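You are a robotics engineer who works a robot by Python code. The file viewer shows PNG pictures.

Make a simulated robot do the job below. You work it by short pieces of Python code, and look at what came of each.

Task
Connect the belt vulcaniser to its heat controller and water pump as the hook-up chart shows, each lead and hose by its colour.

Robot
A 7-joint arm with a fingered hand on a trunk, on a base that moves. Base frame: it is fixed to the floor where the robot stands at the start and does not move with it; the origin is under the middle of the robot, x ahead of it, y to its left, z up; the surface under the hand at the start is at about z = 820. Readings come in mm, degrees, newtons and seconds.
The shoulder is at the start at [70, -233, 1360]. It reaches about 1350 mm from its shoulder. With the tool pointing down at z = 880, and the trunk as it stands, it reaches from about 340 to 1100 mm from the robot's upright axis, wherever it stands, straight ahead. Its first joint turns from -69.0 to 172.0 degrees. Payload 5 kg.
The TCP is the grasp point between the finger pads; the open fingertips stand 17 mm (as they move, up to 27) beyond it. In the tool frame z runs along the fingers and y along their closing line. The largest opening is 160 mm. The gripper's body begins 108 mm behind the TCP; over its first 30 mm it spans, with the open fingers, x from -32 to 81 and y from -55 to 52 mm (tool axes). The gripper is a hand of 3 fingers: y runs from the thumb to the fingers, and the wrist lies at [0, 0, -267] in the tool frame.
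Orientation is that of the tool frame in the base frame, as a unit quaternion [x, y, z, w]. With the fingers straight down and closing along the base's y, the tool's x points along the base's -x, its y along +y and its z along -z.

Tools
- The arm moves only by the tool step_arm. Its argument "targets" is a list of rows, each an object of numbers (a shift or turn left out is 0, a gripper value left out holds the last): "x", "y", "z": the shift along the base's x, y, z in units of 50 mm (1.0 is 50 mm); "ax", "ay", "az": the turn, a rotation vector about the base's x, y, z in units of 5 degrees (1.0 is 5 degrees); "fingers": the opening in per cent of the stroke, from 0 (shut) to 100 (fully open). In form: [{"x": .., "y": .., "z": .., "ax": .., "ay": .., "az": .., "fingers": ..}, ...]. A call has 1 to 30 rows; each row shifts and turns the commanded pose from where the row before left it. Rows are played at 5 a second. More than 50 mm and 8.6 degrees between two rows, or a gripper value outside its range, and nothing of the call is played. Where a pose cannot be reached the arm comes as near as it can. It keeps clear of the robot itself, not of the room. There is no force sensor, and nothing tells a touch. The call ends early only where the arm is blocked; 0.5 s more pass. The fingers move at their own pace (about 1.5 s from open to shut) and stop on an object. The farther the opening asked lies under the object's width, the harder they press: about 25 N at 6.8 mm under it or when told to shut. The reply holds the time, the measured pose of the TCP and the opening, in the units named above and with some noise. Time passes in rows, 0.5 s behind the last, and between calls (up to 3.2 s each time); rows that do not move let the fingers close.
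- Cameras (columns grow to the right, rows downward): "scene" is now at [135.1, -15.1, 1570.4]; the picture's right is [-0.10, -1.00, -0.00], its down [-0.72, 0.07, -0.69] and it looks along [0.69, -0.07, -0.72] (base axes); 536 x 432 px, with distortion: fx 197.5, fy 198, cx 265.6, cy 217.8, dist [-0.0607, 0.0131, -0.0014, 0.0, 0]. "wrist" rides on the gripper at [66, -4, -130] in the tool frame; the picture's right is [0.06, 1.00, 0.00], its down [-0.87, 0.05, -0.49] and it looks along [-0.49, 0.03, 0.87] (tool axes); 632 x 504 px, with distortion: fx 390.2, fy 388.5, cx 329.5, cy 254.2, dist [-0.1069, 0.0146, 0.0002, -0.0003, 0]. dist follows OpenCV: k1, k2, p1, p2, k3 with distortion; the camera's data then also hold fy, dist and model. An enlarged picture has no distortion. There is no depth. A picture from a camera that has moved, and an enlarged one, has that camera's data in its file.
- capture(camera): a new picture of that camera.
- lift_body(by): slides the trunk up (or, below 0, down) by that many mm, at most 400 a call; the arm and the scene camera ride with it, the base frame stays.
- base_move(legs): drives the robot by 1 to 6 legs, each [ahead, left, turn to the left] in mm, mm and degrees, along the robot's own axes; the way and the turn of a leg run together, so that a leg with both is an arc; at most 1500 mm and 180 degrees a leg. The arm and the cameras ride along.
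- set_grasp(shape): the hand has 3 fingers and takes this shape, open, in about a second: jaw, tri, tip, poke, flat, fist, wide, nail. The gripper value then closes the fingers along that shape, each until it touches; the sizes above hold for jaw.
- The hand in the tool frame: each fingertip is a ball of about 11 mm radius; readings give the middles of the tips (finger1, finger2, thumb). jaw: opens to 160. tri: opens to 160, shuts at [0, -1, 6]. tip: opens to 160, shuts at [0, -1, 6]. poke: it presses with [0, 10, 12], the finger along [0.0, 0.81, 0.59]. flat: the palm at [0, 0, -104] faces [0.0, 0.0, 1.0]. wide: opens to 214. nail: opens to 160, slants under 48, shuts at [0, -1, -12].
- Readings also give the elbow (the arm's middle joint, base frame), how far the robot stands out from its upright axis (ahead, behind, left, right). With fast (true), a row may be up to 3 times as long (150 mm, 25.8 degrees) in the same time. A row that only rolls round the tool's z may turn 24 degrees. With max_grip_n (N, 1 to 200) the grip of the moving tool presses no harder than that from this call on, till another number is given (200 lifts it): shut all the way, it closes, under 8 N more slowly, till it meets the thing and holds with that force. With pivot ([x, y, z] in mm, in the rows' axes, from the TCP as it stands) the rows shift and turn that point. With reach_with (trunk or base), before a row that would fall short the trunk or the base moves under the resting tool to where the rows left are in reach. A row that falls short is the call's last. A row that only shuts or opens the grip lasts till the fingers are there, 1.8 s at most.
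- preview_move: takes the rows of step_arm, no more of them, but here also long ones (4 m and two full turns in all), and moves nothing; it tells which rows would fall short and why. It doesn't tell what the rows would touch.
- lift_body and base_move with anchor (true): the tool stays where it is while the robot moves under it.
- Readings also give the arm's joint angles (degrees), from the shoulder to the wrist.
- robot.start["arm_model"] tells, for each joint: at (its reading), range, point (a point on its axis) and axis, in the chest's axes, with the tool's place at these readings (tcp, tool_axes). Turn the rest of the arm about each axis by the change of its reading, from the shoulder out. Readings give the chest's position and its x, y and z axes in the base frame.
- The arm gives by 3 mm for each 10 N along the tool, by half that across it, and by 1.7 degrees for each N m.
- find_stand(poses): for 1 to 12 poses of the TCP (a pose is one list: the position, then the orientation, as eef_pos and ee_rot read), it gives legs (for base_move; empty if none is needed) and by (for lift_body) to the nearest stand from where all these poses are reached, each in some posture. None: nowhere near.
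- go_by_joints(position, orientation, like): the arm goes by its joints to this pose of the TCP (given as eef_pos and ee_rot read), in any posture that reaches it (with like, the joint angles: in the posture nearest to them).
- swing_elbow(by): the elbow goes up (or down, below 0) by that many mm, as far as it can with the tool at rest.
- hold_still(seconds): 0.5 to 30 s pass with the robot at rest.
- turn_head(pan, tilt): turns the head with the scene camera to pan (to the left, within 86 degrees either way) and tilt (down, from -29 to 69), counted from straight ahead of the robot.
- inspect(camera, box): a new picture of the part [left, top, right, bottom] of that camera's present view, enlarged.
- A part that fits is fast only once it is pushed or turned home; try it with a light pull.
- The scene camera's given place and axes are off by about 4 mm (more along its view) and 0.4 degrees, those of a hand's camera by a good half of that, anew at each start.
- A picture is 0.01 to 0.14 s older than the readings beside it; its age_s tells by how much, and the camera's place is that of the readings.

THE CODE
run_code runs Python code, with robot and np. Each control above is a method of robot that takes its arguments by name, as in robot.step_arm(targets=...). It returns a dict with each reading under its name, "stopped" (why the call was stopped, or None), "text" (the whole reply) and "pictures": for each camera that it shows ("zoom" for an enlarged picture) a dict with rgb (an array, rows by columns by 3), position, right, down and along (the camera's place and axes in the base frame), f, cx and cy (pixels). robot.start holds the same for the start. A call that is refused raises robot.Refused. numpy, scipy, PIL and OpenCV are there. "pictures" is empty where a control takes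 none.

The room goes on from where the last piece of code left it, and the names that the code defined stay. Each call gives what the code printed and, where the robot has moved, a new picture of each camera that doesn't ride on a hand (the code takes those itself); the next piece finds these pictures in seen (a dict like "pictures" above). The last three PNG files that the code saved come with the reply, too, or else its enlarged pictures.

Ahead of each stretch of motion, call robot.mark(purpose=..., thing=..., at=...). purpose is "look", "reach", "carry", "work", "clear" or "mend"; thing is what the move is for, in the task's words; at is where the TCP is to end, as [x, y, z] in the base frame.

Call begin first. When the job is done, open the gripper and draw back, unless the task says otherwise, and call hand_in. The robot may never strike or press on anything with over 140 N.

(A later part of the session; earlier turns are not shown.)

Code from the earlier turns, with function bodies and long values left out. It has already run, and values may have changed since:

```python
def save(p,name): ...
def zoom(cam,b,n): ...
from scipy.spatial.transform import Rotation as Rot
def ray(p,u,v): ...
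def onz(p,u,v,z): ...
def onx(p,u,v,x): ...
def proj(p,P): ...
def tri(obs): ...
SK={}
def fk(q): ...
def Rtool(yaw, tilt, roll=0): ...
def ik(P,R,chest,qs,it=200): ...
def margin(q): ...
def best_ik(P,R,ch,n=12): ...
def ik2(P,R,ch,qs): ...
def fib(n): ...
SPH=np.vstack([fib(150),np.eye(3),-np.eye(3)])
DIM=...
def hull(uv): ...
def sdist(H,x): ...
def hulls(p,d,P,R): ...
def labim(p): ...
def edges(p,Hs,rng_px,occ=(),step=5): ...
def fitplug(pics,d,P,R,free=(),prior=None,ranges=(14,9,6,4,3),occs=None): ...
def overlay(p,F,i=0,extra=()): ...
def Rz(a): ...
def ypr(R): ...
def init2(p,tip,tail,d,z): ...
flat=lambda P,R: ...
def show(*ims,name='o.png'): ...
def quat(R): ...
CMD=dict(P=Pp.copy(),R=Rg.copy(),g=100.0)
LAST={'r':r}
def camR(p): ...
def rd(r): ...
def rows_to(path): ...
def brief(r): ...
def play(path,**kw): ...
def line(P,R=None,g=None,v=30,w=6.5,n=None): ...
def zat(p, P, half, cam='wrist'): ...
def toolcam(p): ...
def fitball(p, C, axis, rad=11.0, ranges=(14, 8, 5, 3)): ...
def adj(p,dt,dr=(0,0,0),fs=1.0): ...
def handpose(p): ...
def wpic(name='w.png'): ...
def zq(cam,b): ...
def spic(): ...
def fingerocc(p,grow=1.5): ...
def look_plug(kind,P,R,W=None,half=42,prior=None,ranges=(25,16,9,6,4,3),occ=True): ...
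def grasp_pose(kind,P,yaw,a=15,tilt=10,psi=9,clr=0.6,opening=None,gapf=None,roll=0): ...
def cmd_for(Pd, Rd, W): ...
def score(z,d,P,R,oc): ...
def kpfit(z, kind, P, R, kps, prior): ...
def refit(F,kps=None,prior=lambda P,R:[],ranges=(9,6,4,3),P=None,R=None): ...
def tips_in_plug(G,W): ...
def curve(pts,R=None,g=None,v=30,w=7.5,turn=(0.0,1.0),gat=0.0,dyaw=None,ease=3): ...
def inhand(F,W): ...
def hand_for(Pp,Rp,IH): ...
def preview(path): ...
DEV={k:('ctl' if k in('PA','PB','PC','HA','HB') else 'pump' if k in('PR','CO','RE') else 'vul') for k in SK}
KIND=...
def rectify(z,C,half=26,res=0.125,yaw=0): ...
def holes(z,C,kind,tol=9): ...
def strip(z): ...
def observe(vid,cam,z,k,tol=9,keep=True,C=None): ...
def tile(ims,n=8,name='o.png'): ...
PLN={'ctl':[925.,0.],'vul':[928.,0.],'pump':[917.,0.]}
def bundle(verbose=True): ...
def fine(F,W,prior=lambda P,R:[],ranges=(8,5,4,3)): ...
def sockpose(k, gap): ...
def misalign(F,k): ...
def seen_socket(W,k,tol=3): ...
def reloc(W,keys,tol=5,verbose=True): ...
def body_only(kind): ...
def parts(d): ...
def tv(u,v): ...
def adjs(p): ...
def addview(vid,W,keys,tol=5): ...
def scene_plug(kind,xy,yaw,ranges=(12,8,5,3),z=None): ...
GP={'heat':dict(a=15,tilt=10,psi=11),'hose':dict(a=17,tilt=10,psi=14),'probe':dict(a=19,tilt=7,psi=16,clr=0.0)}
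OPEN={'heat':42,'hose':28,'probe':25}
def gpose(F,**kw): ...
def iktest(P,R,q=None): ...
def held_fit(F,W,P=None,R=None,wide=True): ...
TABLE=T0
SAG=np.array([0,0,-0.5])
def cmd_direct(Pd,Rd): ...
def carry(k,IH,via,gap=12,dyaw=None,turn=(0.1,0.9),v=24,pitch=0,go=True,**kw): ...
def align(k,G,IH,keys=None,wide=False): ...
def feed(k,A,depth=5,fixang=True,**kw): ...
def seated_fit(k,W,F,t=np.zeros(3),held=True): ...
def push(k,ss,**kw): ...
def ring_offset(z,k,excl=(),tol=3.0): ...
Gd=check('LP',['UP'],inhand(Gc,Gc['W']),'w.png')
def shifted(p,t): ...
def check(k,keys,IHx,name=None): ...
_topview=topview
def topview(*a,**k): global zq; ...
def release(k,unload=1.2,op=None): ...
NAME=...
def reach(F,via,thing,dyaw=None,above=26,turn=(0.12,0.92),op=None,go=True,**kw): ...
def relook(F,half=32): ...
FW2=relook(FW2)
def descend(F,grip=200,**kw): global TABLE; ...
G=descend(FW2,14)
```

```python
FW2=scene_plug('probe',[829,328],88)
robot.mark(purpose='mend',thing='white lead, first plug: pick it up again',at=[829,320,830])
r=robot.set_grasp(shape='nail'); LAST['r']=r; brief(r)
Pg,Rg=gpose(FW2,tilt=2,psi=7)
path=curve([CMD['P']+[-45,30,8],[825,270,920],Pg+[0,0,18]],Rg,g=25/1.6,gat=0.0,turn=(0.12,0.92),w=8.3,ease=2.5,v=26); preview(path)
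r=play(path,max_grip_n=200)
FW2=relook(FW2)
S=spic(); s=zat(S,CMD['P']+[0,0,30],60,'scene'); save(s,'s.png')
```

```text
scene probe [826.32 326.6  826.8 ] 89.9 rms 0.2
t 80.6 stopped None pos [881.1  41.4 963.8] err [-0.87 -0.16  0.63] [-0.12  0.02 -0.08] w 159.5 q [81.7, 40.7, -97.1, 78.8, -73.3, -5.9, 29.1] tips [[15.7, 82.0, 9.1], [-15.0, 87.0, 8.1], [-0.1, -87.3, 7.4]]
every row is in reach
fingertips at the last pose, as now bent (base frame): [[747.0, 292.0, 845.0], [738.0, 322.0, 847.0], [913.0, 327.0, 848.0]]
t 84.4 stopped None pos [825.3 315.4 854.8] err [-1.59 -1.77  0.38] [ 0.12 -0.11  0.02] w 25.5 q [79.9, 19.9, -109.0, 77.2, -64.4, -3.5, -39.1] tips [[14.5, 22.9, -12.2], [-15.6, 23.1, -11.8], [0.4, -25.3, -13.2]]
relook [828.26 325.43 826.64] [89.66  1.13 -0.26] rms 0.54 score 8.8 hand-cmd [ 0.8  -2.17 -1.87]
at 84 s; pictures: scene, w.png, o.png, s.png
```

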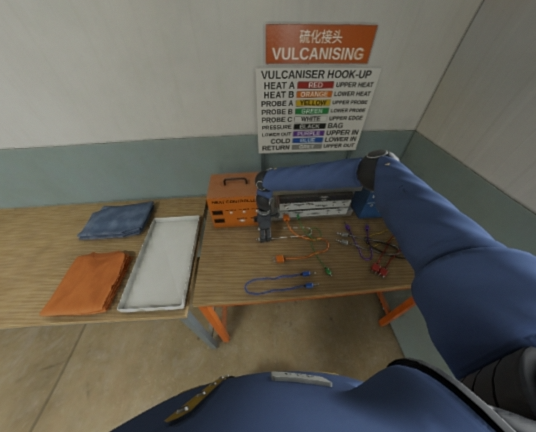

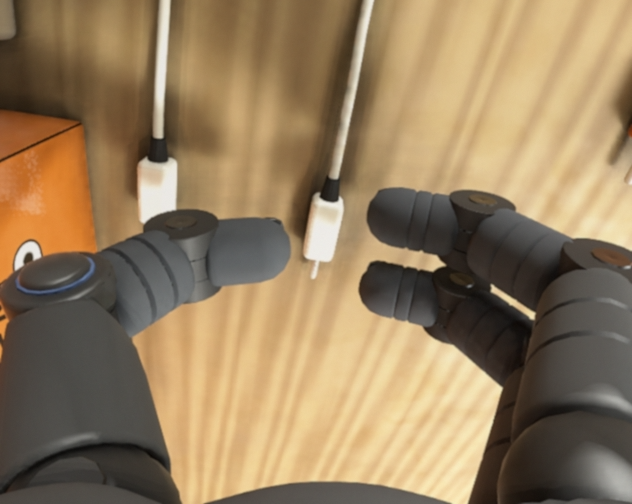

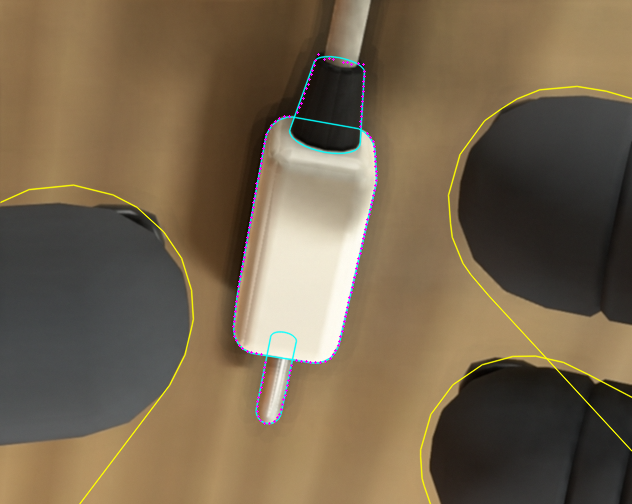

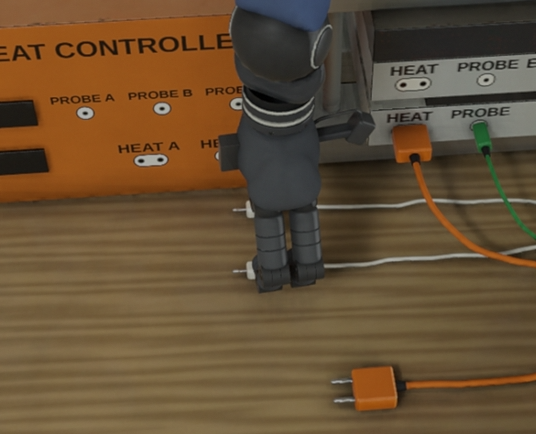

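```python
SHAPE={'tz':-12.0,'ph':(24,-12)}
def grasp_pose(kind,P,yaw,a=15,tilt=10,psi=9,clr=0.6,opening=None,gapf=None,roll=0):
    tz=SHAPE['tz']; d=DIM[kind]; R=Rz(yaw)@Rot.from_euler('x',roll,degrees=True).as_matrix()@Rtool(psi,tilt); s,c=np.sin(np.radians(psi)),np.cos(np.radians(psi))
    span=(d['W']+21.7-15*s)/c; yf=span/2-1; side=d['W']/2+10.2
    if gapf is not None: yf=(opening+21.5)/2-1.5; side+=gapf
    f2=np.array(P,float)+Rz(yaw)@np.array([d['L']/2-a,side,0]); T=f2-R@np.array([-15,yf,tz])
    low=min((T+R@np.array([15,yf,tz]))[2]-10.4,(T+R@np.array([0,yf-span,tz-(0.6 if tz>0 else 1.2)]))[2]-11.5)
    T[2]+=TABLE+clr-low; return T,R
def fingerocc(p,grow=1.5):
    P,R=handpose(p); out=[]
    for t,rad,sg in zip(np.array(LAST['r']['fingertips']),(10.4,10.4,11.6),(1,1,-1)):
        off=np.array([0,sg*24,-12]) if t[2]<-4 else np.array([0,13.5 if sg>0 else -9.7,-24])
        pts=np.vstack([t+SPH*(rad+grow),t+off+SPH*(13+grow)]); out.append(hull(proj(p,pts@R.T+P)))
    return out
pt=toolcam(FW2['W'])
for nm,(u,v),x in (('f1 dist',(482,200),26.5),('f1 mid',(610,252),28),('th dist',(183,219),12.5),('th mid',(58,270),17)): print(nm,onx(pt,u,v,x))
GP['probe']=dict(a=11.3,tilt=2,psi=7,clr=0.3)
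G=descend(FW2,5)
```

```text
f1 dist [ 26.5   44.61 -21.49]
f1 mid [ 28.    64.81 -54.2 ]
th dist [ 12.5  -47.61 -17.25]
th mid [ 17.   -63.7  -57.45]
descend by [  1.03   1.62 -33.68] to [827.92 318.79 820.74]
t 87.0 stopped None pos [828.2 317.5 821.2] err [ 0.28 -1.29  0.46] [ 0.19 -0.02 -0.34] w 8.4 q [77.7, 18.7, -109.5, 74.1, -62.7, -3.9, -40.3] tips [[14.8, 13.4, -11.8], [-15.2, 14.3, -11.5], [-0.2, -16.2, -13.5]]
held [829.56 326.58 828.19] [87.87  0.93 -2.16] rms 0.49 score 8.2 tips [[-25.1, 11.6, 3.7], [4.4, 16.9, 5.2], [-6.0, -15.5, 5.2]]
fine probe P [829.51 326.85 827.82] ypr [87.8   0.55 -2.06] rms 0.62 n 212
tips [[-25.4, 11.5, 4.2], [4.2, 16.8, 5.5], [-6.2, -15.6, 5.7]] hand-cmd [ 0.61 -0.17 -0.14]
at 87 s; pictures: scene, w.png, o.png
```

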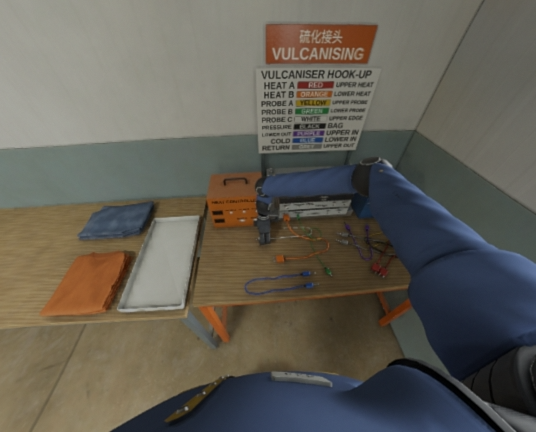

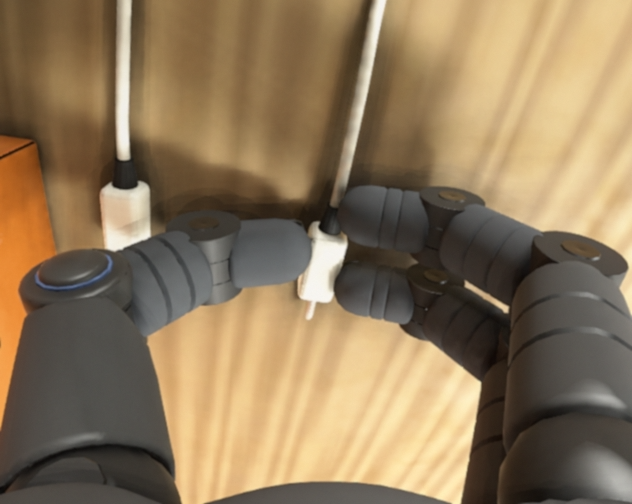

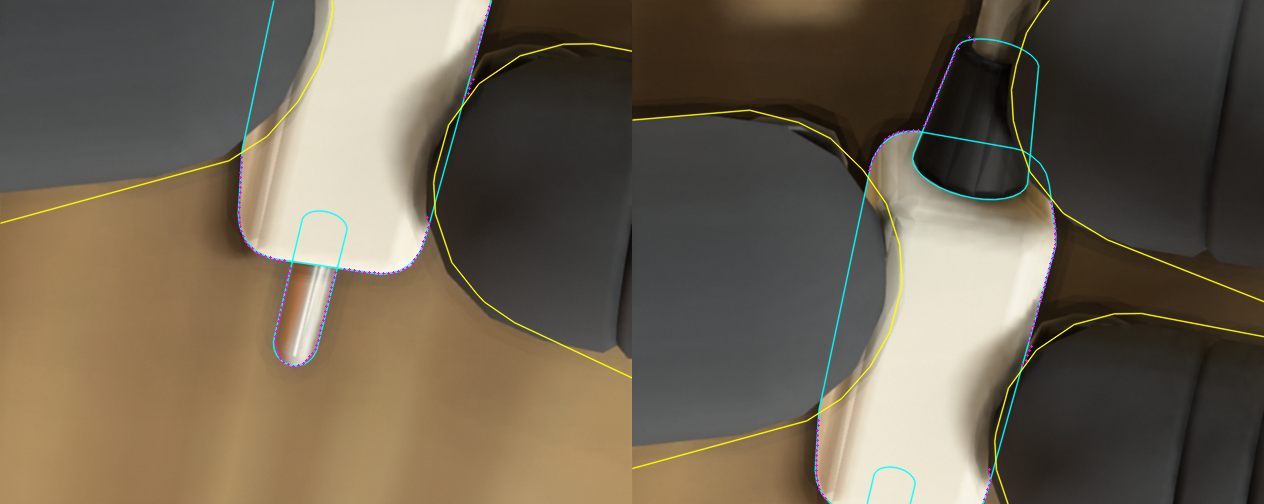

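```python
def lifted(G,h=24,wide=False,**kw):
    P0=CMD['P'].copy(); play([(P0+[0,0,s],CMD['R'],None) for s in np.linspace(0,h,int(round(h/8))+1)[1:]],**kw)
    W=wpic(); Ph,Rh=handpose(W); P,R=Ph+Rh@G['IH'][0],Rh@G['IH'][1]
    F=held_fit(G,W,P,R) if wide else dict(G,P=P,R=R)
    F=fine(F,W,ranges=(14,8,5,4,3)); IH=inhand(F,W); print('shift in hand',IH[0]-G['IH'][0],Rot.from_matrix(IH[1]@G['IH'][1].T).as_rotvec(degrees=True),'tips',tips_in_plug(F,W).round(1).tolist())
    F.update(W=W,IH=IH); show(F['im']); return F
robot.mark(purpose='carry',thing='white lead to UPPER EDGE',at=[905,42,945])
G=lifted(G)
```

```text
t 88.1 stopped None pos [828.2 318.6 844.6] err [ 0.28 -0.19 -0.14] [ 0.19 -0.02 -0.34] w 7.7 q [79.0, 19.4, -108.7, 76.0, -64.1, -3.8, -39.2] tips [[14.7, 12.5, -13.2], [-15.2, 14.3, -11.5], [-0.2, -16.2, -13.5]]
fine probe P [829.01 328.33 850.26] ypr [86.54 -2.67 -3.44] rms 0.68 n 216
shift in hand [-0.78 -0.01  1.04] [ 1.95 -2.93  1.19] tips [[-25.9, 9.6, 8.2], [3.3, 16.6, 6.7], [-6.3, -16.1, 6.6]]
at 88 s; pictures: scene, w.png, o.png
```

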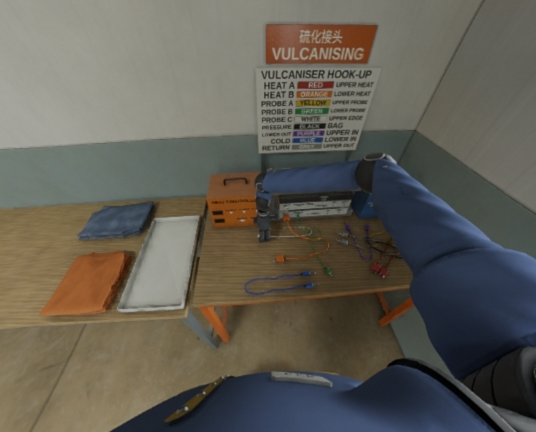

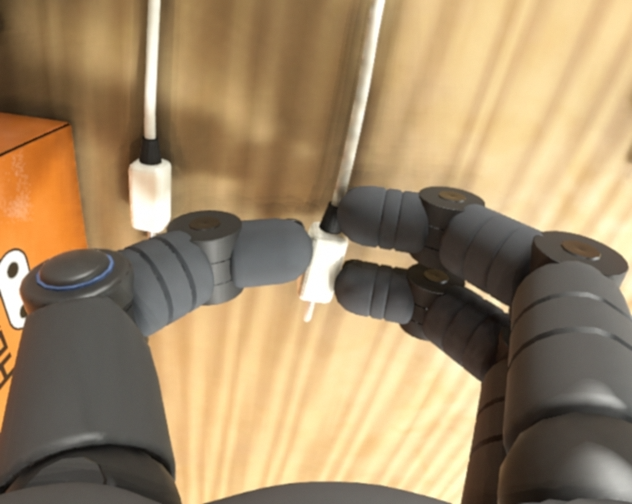

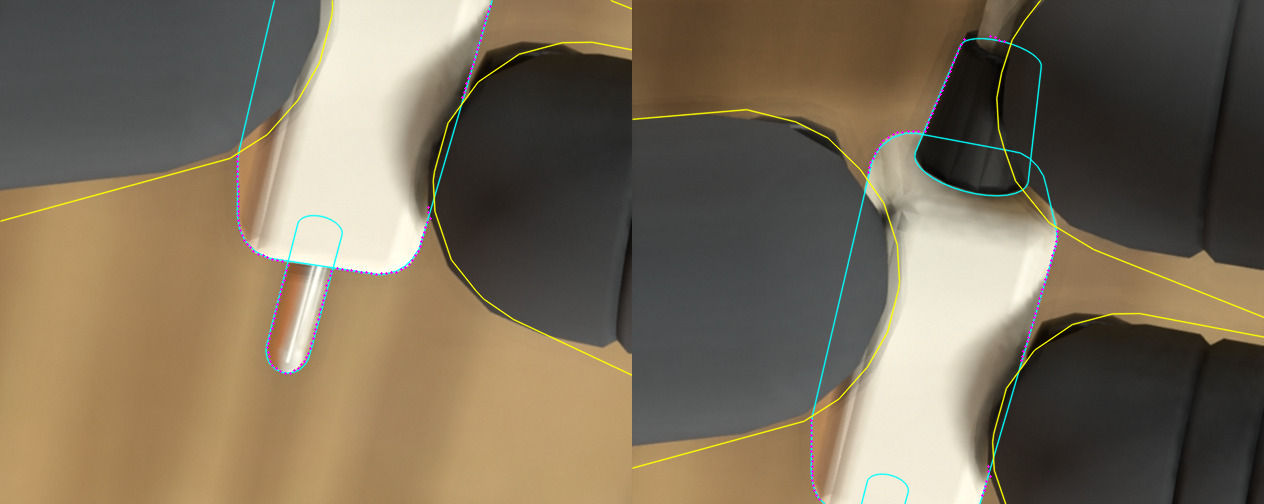

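```python
print('thumb joint edge',onx(adjs(s),220,152,889.5))
def carry(k,IH,via,gap=12,dyaw=None,turn=(0.1,0.9),v=24,pitch=0,yaw=0,go=True,**kw):
    Pp,Rp=sockpose(k,gap); d=DIM[KIND[k]]; tip=Pp+Rp@[d['L']/2+d['Lp'],0,0]; Rn=CMD['R']@IH[1]
    Rp=Rp@Rot.from_euler('ZYX',[yaw,pitch,ypr(Rn)[2] if KIND[k]!='heat' else 0],degrees=True).as_matrix(); Pp=tip-Rp@[d['L']/2+d['Lp'],0,0]
    Pd,Rd=hand_for(Pp,Rp,IH); Pc,Rc=cmd_direct(Pd,Rd); print('hand ypr',ypr(Rc@Rtool(0,0).T),Pc)
    path=curve(list(via)+[Pc+[-25,0,3],Pc],Rc,turn=turn,dyaw=dyaw,v=v,w=8.0,**kw); print('rows',len(path)); preview(path)
    if go: return play(path)
    return path
r=carry('UE',G['IH'],[[812,230,912],[815,100,944]],turn=(0.03,0.85),pitch=-2)
A=align('UE',G,G['IH'],['UE'],wide=True)
```

```text
thumb joint edge [889.5  358.61 925.48]
hand ypr [ 8.55 -1.54  0.08] [881.27  43.74 945.56]
rows 18
every row is in reach
fingertips at the last pose, as now bent (base frame): [[864.0, 54.0, 958.0], [893.0, 59.0, 958.0], [883.0, 26.0, 959.0]]
t 92.0 stopped None pos [880.4  43.4 947.4] err [-0.87 -0.34  1.84] [-0.08  0.04  0.06] w 7.7 q [81.1, 39.1, -97.7, 76.2, -74.0, -4.7, 28.3] tips [[14.7, 12.5, -13.2], [-15.2, 14.3, -11.5], [-0.2, -16.2, -13.5]]
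reloc ['UE'] [-0.21 -0.03 -0.2 ] res [0.0] sd [0.9  0.11 0.94]
held [890.58  43.57 951.71] [-1.4  -1.5  -3.33] rms 0.61 score 8.4 tips [[-25.5, 9.8, 7.1], [3.6, 16.8, 5.8], [-5.8, -15.9, 5.9]]
fine probe P [891.16  43.67 950.92] ypr [-1.37 -1.95 -4.01] rms 0.78 n 202
shift in hand [-0.1  -0.02 -0.02] [0.36 0.04 0.18] tips [[-26.0, 9.5, 8.2], [3.1, 16.6, 6.8], [-6.4, -16.1, 6.5]]
UE tip - socket (along, left, up) [-11.46   0.4   -0.49] angles [-0.14 -1.95 -4.01]
hand-cmd [ 0.44  0.44 -0.97]
at 92 s; pictures: scene, w.png, o.png
```

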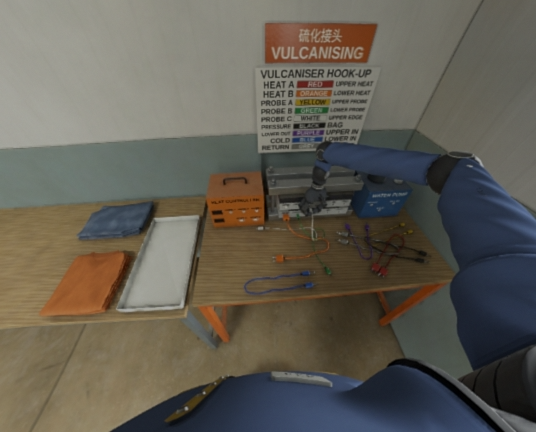

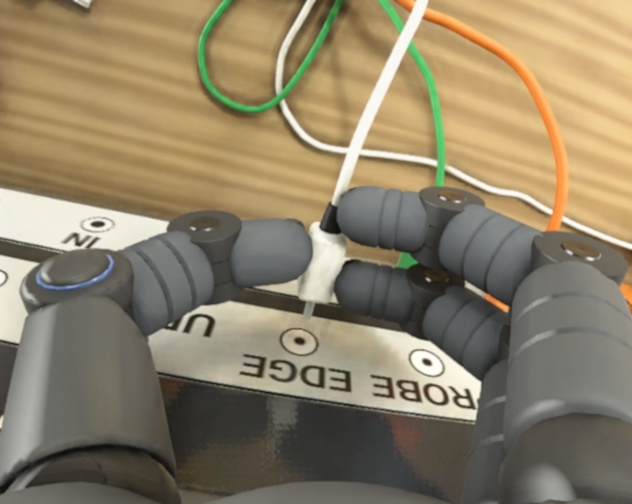

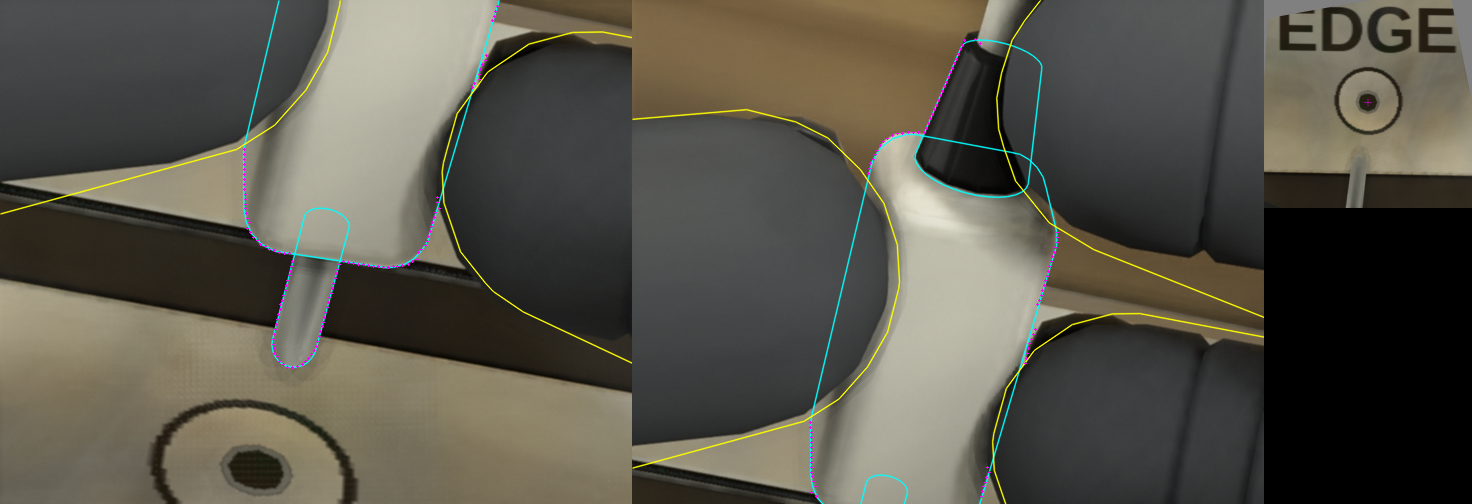

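```python
robot.mark(purpose='work',thing='white lead into UPPER EDGE',at=(CMD['P']+[25,0,0]).tolist())
r=feed('UE',A,5,fixang=False)
Gc=check('UE',['UP'],A['IH'],'w.png')
```

```text
correction [-0.01 -0.4   0.49] [-0. -0.  0.]
t 93.3 stopped None pos [897.3  42.  946.6] err [-0.41 -0.99  0.56] [-0.08  0.04  0.17] w 7.7 q [81.2, 37.7, -97.8, 72.9, -73.9, -4.0, 26.5] tips [[14.7, 12.5, -13.2], [-15.2, 14.3, -11.5], [-0.2, -16.2, -13.5]]
bad hole UP 0 21 1.63
UE face of plug - socket [-10.27  -0.29  -0.12] angles [ 0.8  -1.47 -4.28] rms 0.68 n 183
ring [-0.4   1.12] score 0.4 120 t [0. 0. 0.] -> [ 0.07  0.36 -0.84]
UE face of plug - socket [-10.68   0.    -0.18] angles [ 0.67 -2.77 -3.96] rms 0.72 n 180
hand - cmd [-0.99  0.04 -1.11] tips [[-25.3, 9.7, 8.4], [3.9, 16.4, 6.5], [-6.0, -16.2, 6.4]]
at 93 s; pictures: scene, w.png, o.png
```

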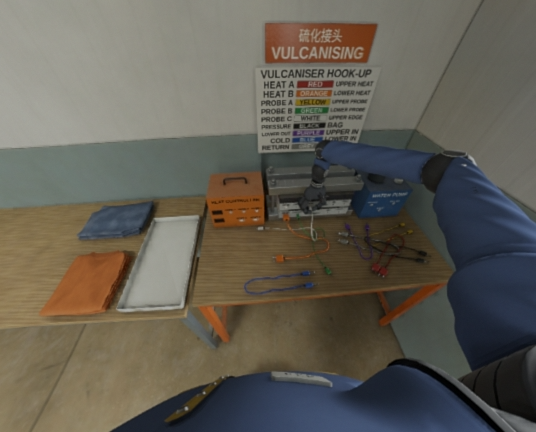

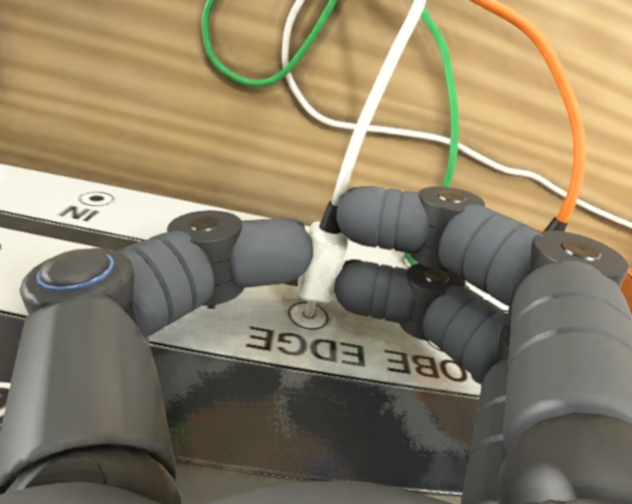

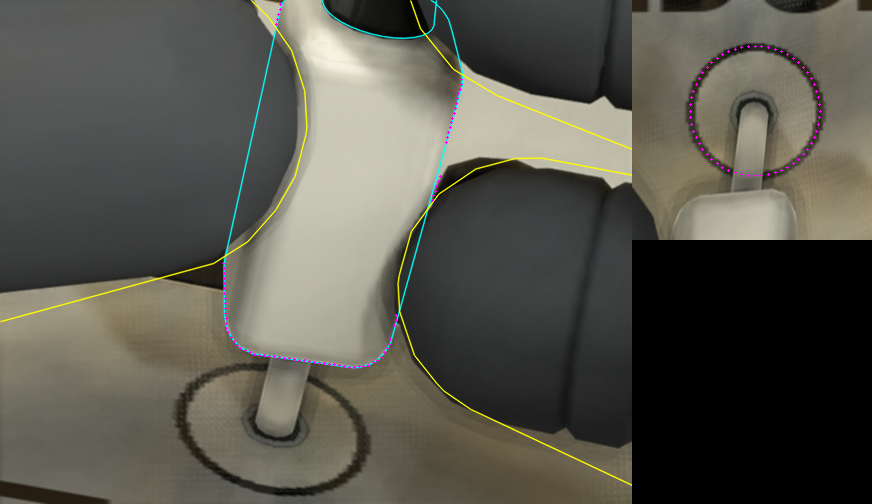

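```python
r=push('UE',(1,3.5,7,10,12,13.5),max_grip_n=13)
Gc=check('UE',[],Gc['IH'],'w.png')
```

```text
t 94.9 stopped None pos [908.2  42.  946.7] err [-3.01 -0.7   0.66] [-0.08  0.04  0.06] w 6.0 q [81.3, 36.6, -97.8, 70.4, -74.0, -3.4, 25.3] tips [[15.8, 12.6, -11.6], [-14.5, 13.0, -10.4], [0.1, -16.1, -13.2]]
UE face of plug - socket [ 0.18 -0.18 -0.11] angles [ 1.53 -2.48 -3.13] rms 0.54 n 182
ring [-0.4   2.64] score 0.3 61 t [ 0.    0.69 -0.46] -> [-1.38  0.88 -1.2 ]
UE face of plug - socket [-1.57 -0.05 -0.44] angles [ 1.64 -1.86 -2.58] rms 0.62 n 160
hand - cmd [-3.34 -0.34 -0.93] tips [[-24.3, 10.2, 6.2], [5.6, 15.0, 5.1], [-4.7, -16.0, 6.5]]
at 95 s; pictures: scene, w.png, o.png
```

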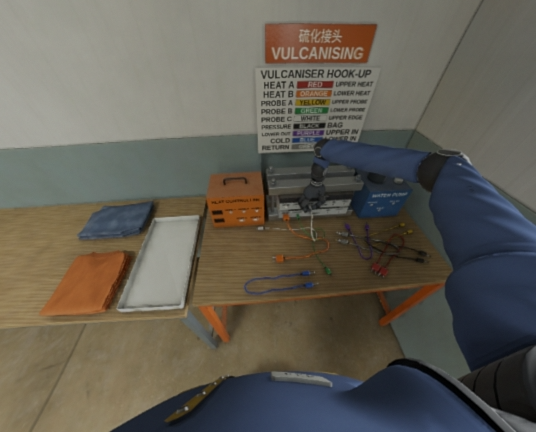

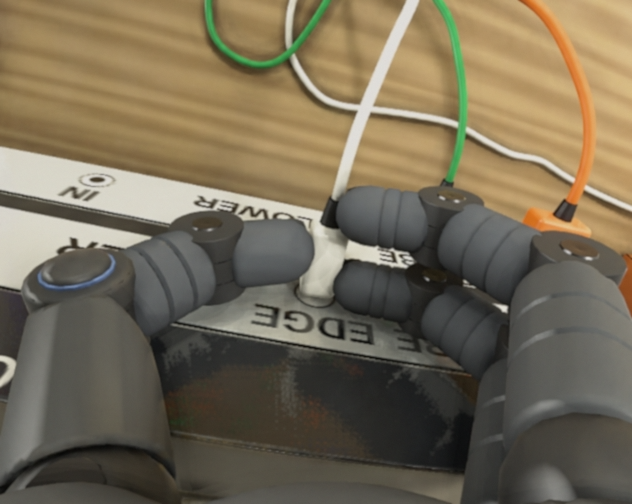

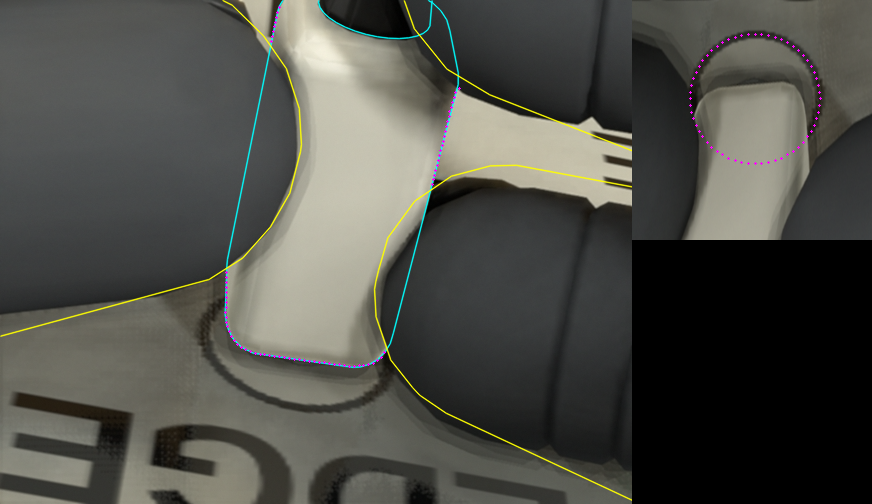

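```python
r=push('UE',(0,1.5,3.2),max_grip_n=25)
Gc=check('UE',[],Gc['IH'])
```

```text
t 95.8 stopped None pos [910.9  41.3 946.9] err [-3.51 -1.33  0.86] [-0.19 -0.09 -0.17] w 5.4 q [81.2, 36.3, -97.8, 69.9, -74.0, -3.3, 25.2] tips [[15.8, 12.6, -11.6], [-15.1, 12.9, -12.2], [0.1, -16.1, -13.2]]
UE face of plug - socket [ 1.68  0.22 -0.18] angles [ 1.55 -1.66 -1.52] rms 0.59 n 173
ring [0.24 2.24] score 0.29 33 t [ 0.    0.12 -0.09] -> [-1.06 -0.28 -0.85]
UE face of plug - socket [ 0.41 -0.23 -0.54] angles [ 1.53 -2.31 -1.3 ] rms 0.6 n 172
hand - cmd [-4.42 -0.57 -1.2 ] tips [[-24.1, 10.3, 6.2], [6.5, 14.9, 6.4], [-4.5, -15.9, 6.8]]
at 96 s; pictures: scene, o.png
```

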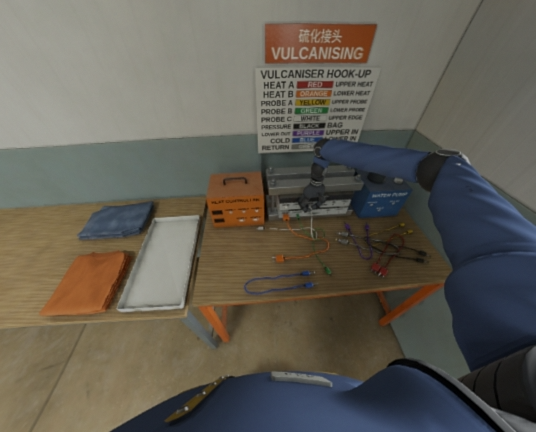

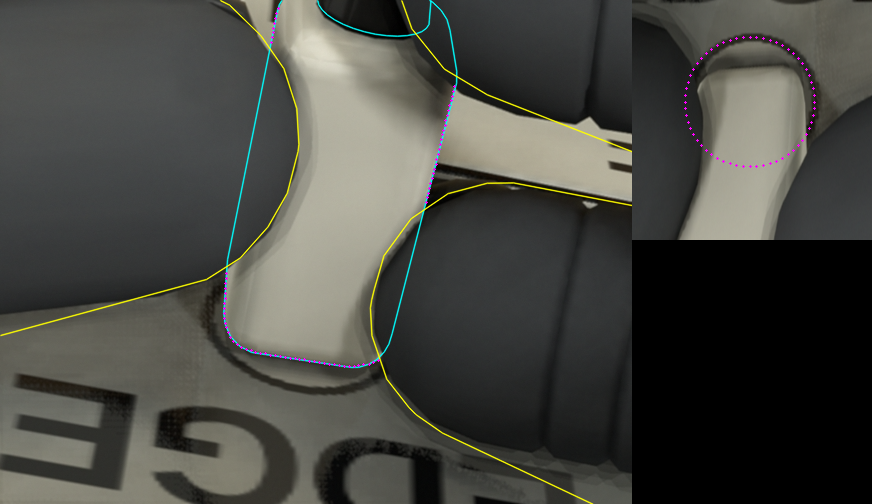

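```python
def pull(k,G,back,keys=()):
    robot.mark(purpose='work',thing='light pull on the plug in '+NAME[k],at=(CMD['P']-[back,0,0]).tolist())
    push(k,(-back*.55,-back)); return check(k,list(keys),G['IH'])
Gd=pull('UE',Gc,6.2)
top=topview(x0=560,y0=-200,y1=520,res=0.6,ny=3)
```

```text
t 96.4 stopped None pos [910.8  41.6 946.9] err [ 2.59 -1.16  0.86] [-0.18 -0.2  -0.17] w 5.4 q [81.2, 36.7, -97.6, 70.6, -73.9, -3.6, 25.6] tips [[15.8, 12.6, -11.6], [-15.1, 12.9, -12.2], [0.1, -16.1, -13.2]]
UE face of plug - socket [ 0.66  0.45 -0.08] angles [ 1.09 -1.86 -1.79] rms 0.58 n 169
ring [0.4  0.96] score 0.28 50 t [-0.   -0.47 -0.43] -> [-0.52 -0.94 -0.67]
UE face of plug - socket [ 0.08 -0.02 -0.28] angles [ 1.13 -1.61 -1.58] rms 0.53 n 177
hand - cmd [ 0.95 -0.13 -0.46] tips [[-24.8, 10.3, 6.1], [5.8, 15.1, 7.0], [-5.1, -15.9, 7.1]]
at 97 s; pictures: scene, o.png, top.png
```

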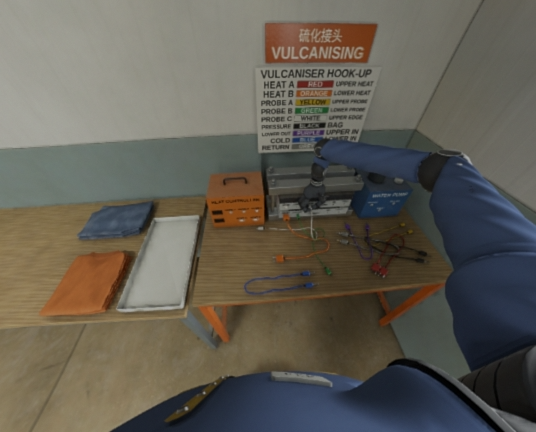

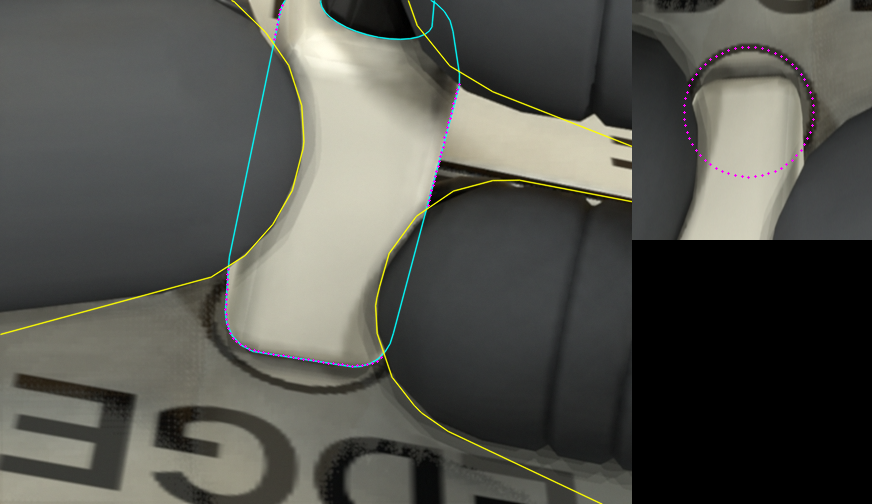

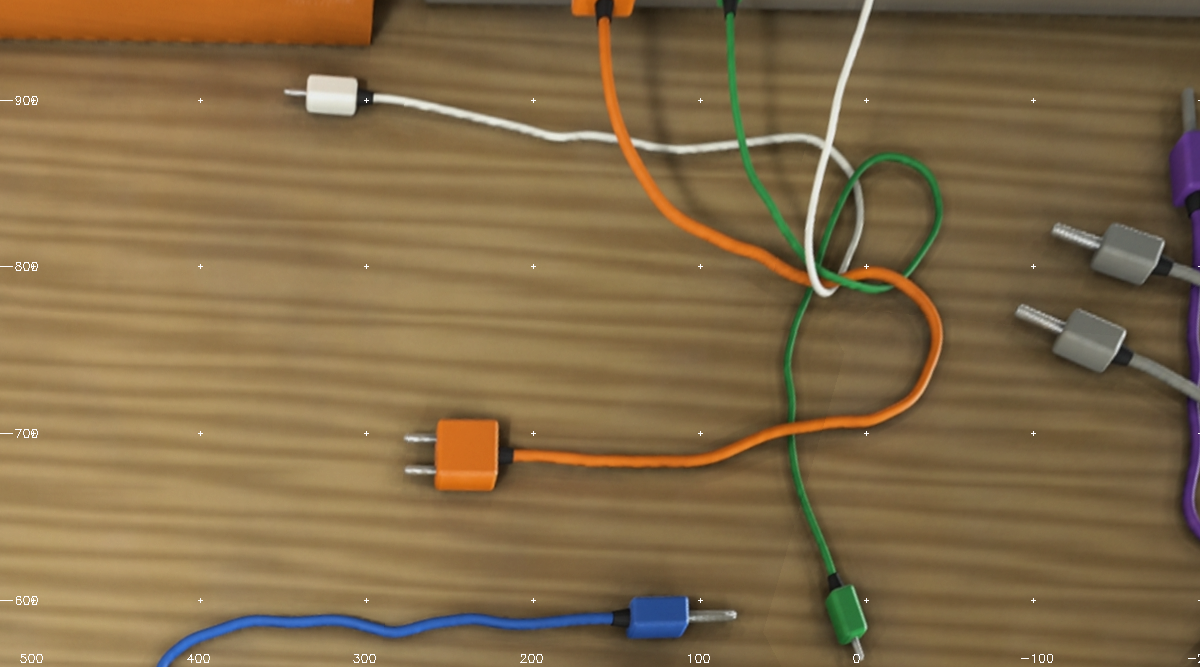

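```python
GP['heat']=dict(a=16,tilt=10,psi=11,clr=0.6)
FO2=scene_plug('heat',[687,239],90)
r=release('UE',unload=1.2,op=24)
r=reach(FO2,[CMD['P']+[-8,0,24],CMD['P']+[-60,40,45],[720,205,905]],'orange lead, second plug',above=30,op=44)
FO2=relook(FO2,36)
```

```text
scene heat [685.16 241.11 828.8 ] 89.1 rms 0.47
t 98.2 stopped None pos [909.1  41.2 945.7] err [-0.31 -1.54 -0.34] [-0.06 -0.19 -0.17] w 26.2 q [81.2, 36.7, -97.6, 70.6, -73.9, -3.6, 25.5] tips [[14.9, 22.7, -12.5], [-15.4, 22.8, -12.8], [-0.6, -26.7, -12.7]]
rows 17
every row is in reach
fingertips at the last pose, as now bent (base frame): [[667.0, 215.0, 861.0], [661.0, 244.0, 866.0], [712.0, 238.0, 865.0]]
t 102.1 stopped None pos [687.8 235.6 851.1] err [ 2.07  0.01 -0.49] [ 0.24  0.28 -0.03] w 42.7 q [78.9, 37.4, -110.5, 100.5, -56.7, -7.2, -39.7] tips [[15.6, 32.4, -11.4], [-14.7, 32.8, -11.5], [0.5, -34.2, -12.4]]
relook [686.97 241.15 829.02] [89.01 -0.46 -0.16] rms 0.41 score 8.9 hand-cmd [1.77 0.58 0.01]
at 102 s; pictures: scene, w.png, o.png
```

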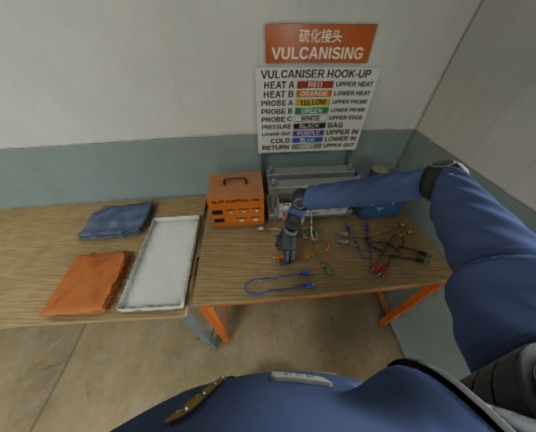

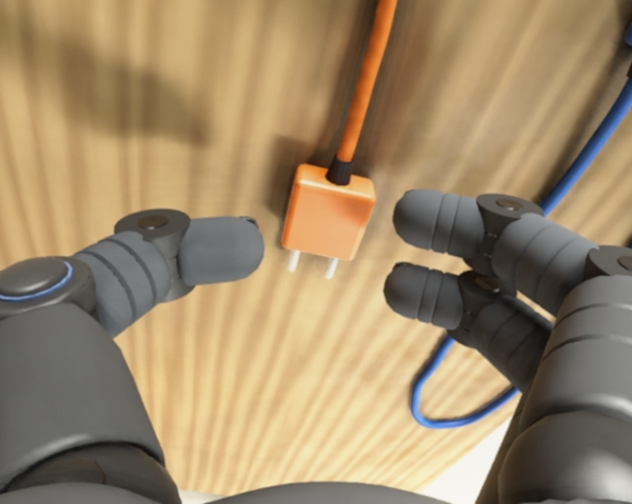

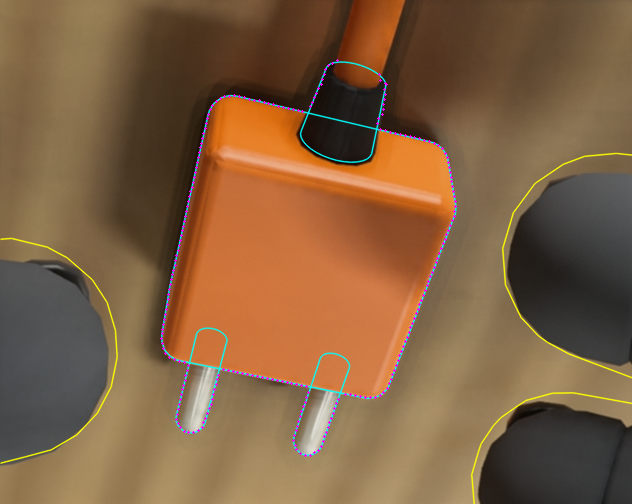

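```python
G=descend(FO2,25,clr=0.2)
robot.mark(purpose='carry',thing='orange lead to HEAT B',at=[912,347,865])
G=lifted(G)
```

```text
descend by [  0.03  -0.53 -30.19] to [685.76 235.06 821.4 ]
t 104.7 stopped None pos [685.2 234.3 821.7] err [-0.56 -0.76  0.3 ] [0.24 0.28 0.03] w 25.3 q [76.7, 36.7, -110.9, 98.3, -55.0, -8.1, -41.4] tips [[14.7, 14.9, -11.9], [-14.5, 25.5, -11.8], [0.3, -29.0, -13.4]]
held [686.97 246.79 828.77] [93.14 -0.18 -0.14] rms 0.45 score 8.9 tips [[-27.3, 14.3, 2.0], [0.0, 28.2, 7.0], [-8.3, -27.6, 5.7]]
fine heat P [686.96 246.83 828.82] ypr [93.17 -0.27 -0.26] rms 0.55 n 404
tips [[-27.3, 14.3, 2.0], [0.0, 28.2, 7.0], [-8.3, -27.7, 5.6]] hand-cmd [0.2  2.56 0.09]
t 105.8 stopped None pos [686.4 234.4 844.5] err [ 0.64 -0.66 -0.9 ] [0.25 0.12 0.02] w 19.8 q [78.4, 37.2, -110.9, 100.0, -56.0, -7.5, -40.1] tips [[15.5, 14.3, -11.8], [-14.8, 24.1, -11.5], [0.0, -24.9, -13.0]]
fine heat P [686.84 248.84 847.87] ypr [90.42 -8.77 -5.74] rms 0.95 n 200
shift in hand [-2.8   0.97  4.9 ] [ 7.06 -7.55  1.86] tips [[-30.8, 9.7, 11.7], [-2.4, 24.0, 14.0], [-9.2, -26.4, 8.6]]
at 106 s; pictures: scene, w.png, o.png
```

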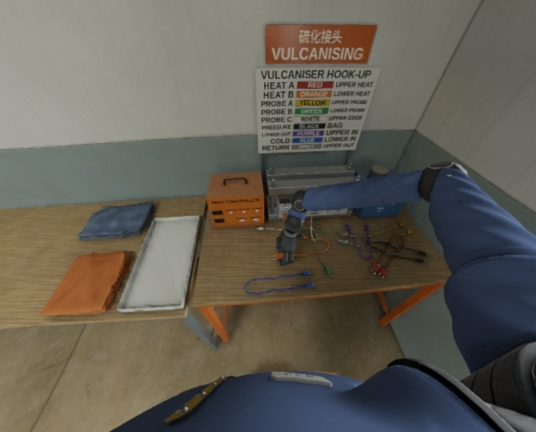

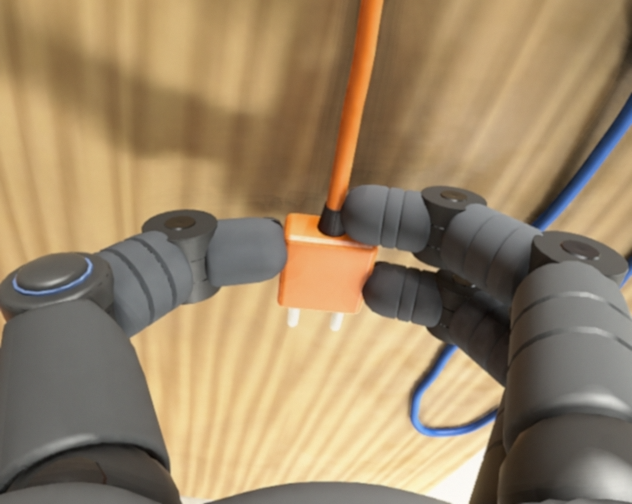

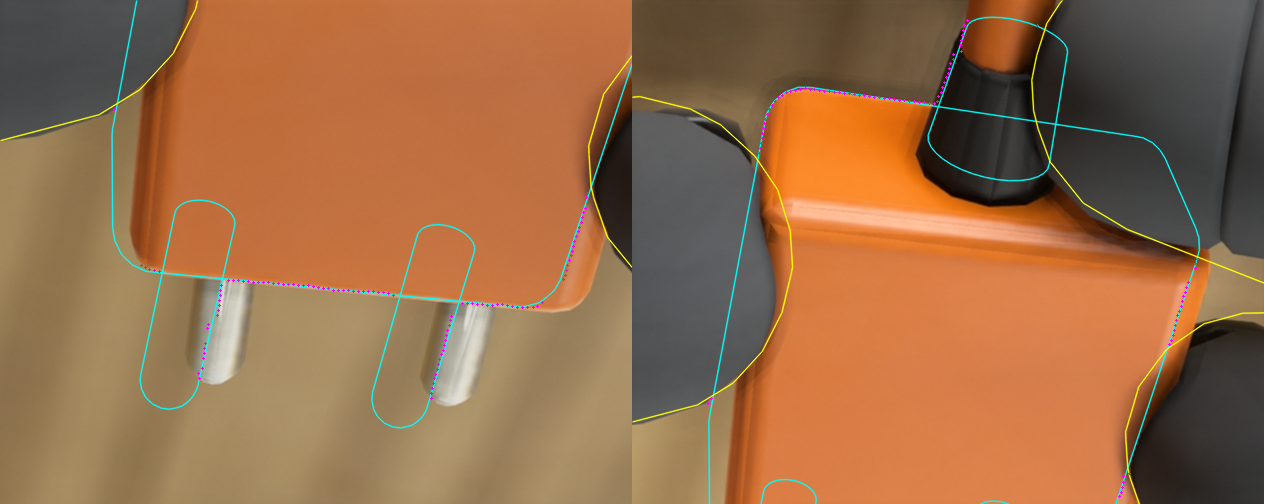

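```python
r=robot.hold_still(seconds=0.5); LAST['r']=r; brief(r)
W=wpic(None); Ph,Rh=handpose(W)
F=held_fit(G,W,Ph+Rh@G['IH'][0]+[0,-1,3],Rz(97)); F=fine(F,W); F.update(W=W,IH=inhand(F,W)); print(tips_in_plug(F,W).round(1).tolist()); show(F['im'])
```

```text
t 106.3 stopped None pos [686.6 234.6 844.5] err [ 0.84 -0.46 -0.9 ] [0.24 0.28 0.03] w 19.8 q [78.4, 37.2, -110.9, 99.9, -56.0, -7.5, -40.1] tips [[15.5, 14.3, -11.8], [-14.8, 24.1, -11.5], [0.0, -24.9, -13.0]]
held [686.42 245.58 851.83] [94.88 -0.98 -0.8 ] rms 0.44 score 9.1 tips [[-27.7, 12.4, 2.5], [1.3, 24.6, 7.3], [-9.2, -25.4, 5.4]]
fine heat P [686.42 245.62 851.83] ypr [94.87 -0.96 -0.89] rms 0.57 n 306
[[-27.7, 12.4, 2.5], [1.3, 24.6, 7.3], [-9.3, -25.5, 5.4]]
at 106 s; pictures: scene, o.png
```

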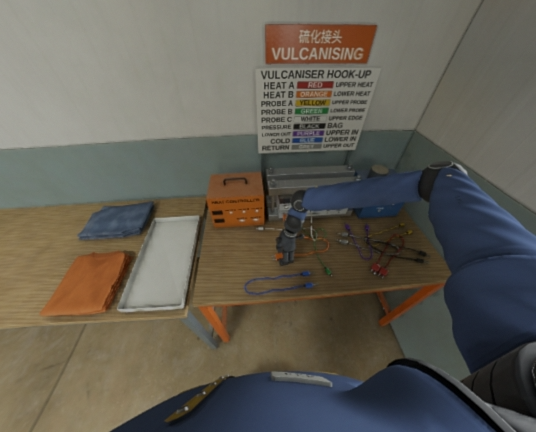

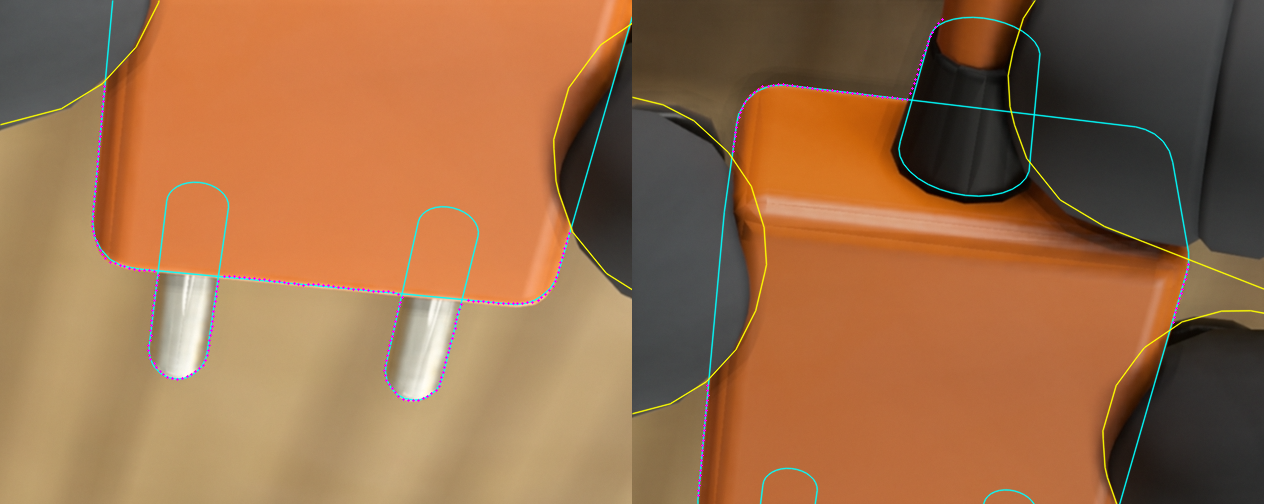

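```python
G=F
r=carry('HB',G['IH'],[[715,275,872]],gap=18,turn=(0.03,0.85))
W=wpic(); ims=addview('W20',W,['HB','PC'],tol=10)+addview('W20',W,['HA'],tol=10); tile(ims,name='s.png')
```

```text
hand ypr [ 3.88 -9.32  1.19] [874.01 348.06 862.68]
rows 17
every row is in reach
fingertips at the last pose, as now bent (base frame): [[856.0, 360.0, 873.0], [885.0, 372.0, 878.0], [873.0, 322.0, 876.0]]
t 110.2 stopped None pos [873.6 346.4 863.8] err [-0.41 -1.66  1.12] [ 0.11  0.1  -0.17] w 19.7 q [73.4, 19.4, -96.2, 75.2, -67.3, -18.8, 49.2] tips [[15.5, 14.3, -11.8], [-14.8, 24.1, -11.5], [0.0, -24.9, -13.0]]
W20 HB [(np.float64(2.99), 135), (np.float64(3.02), 132)]; W20 PC [(np.float64(3.03), 18)]; W20 HA [(np.float64(1.87), 13), (np.float64(2.96), 192)];
at 110 s; pictures: scene, w.png, s.png
```

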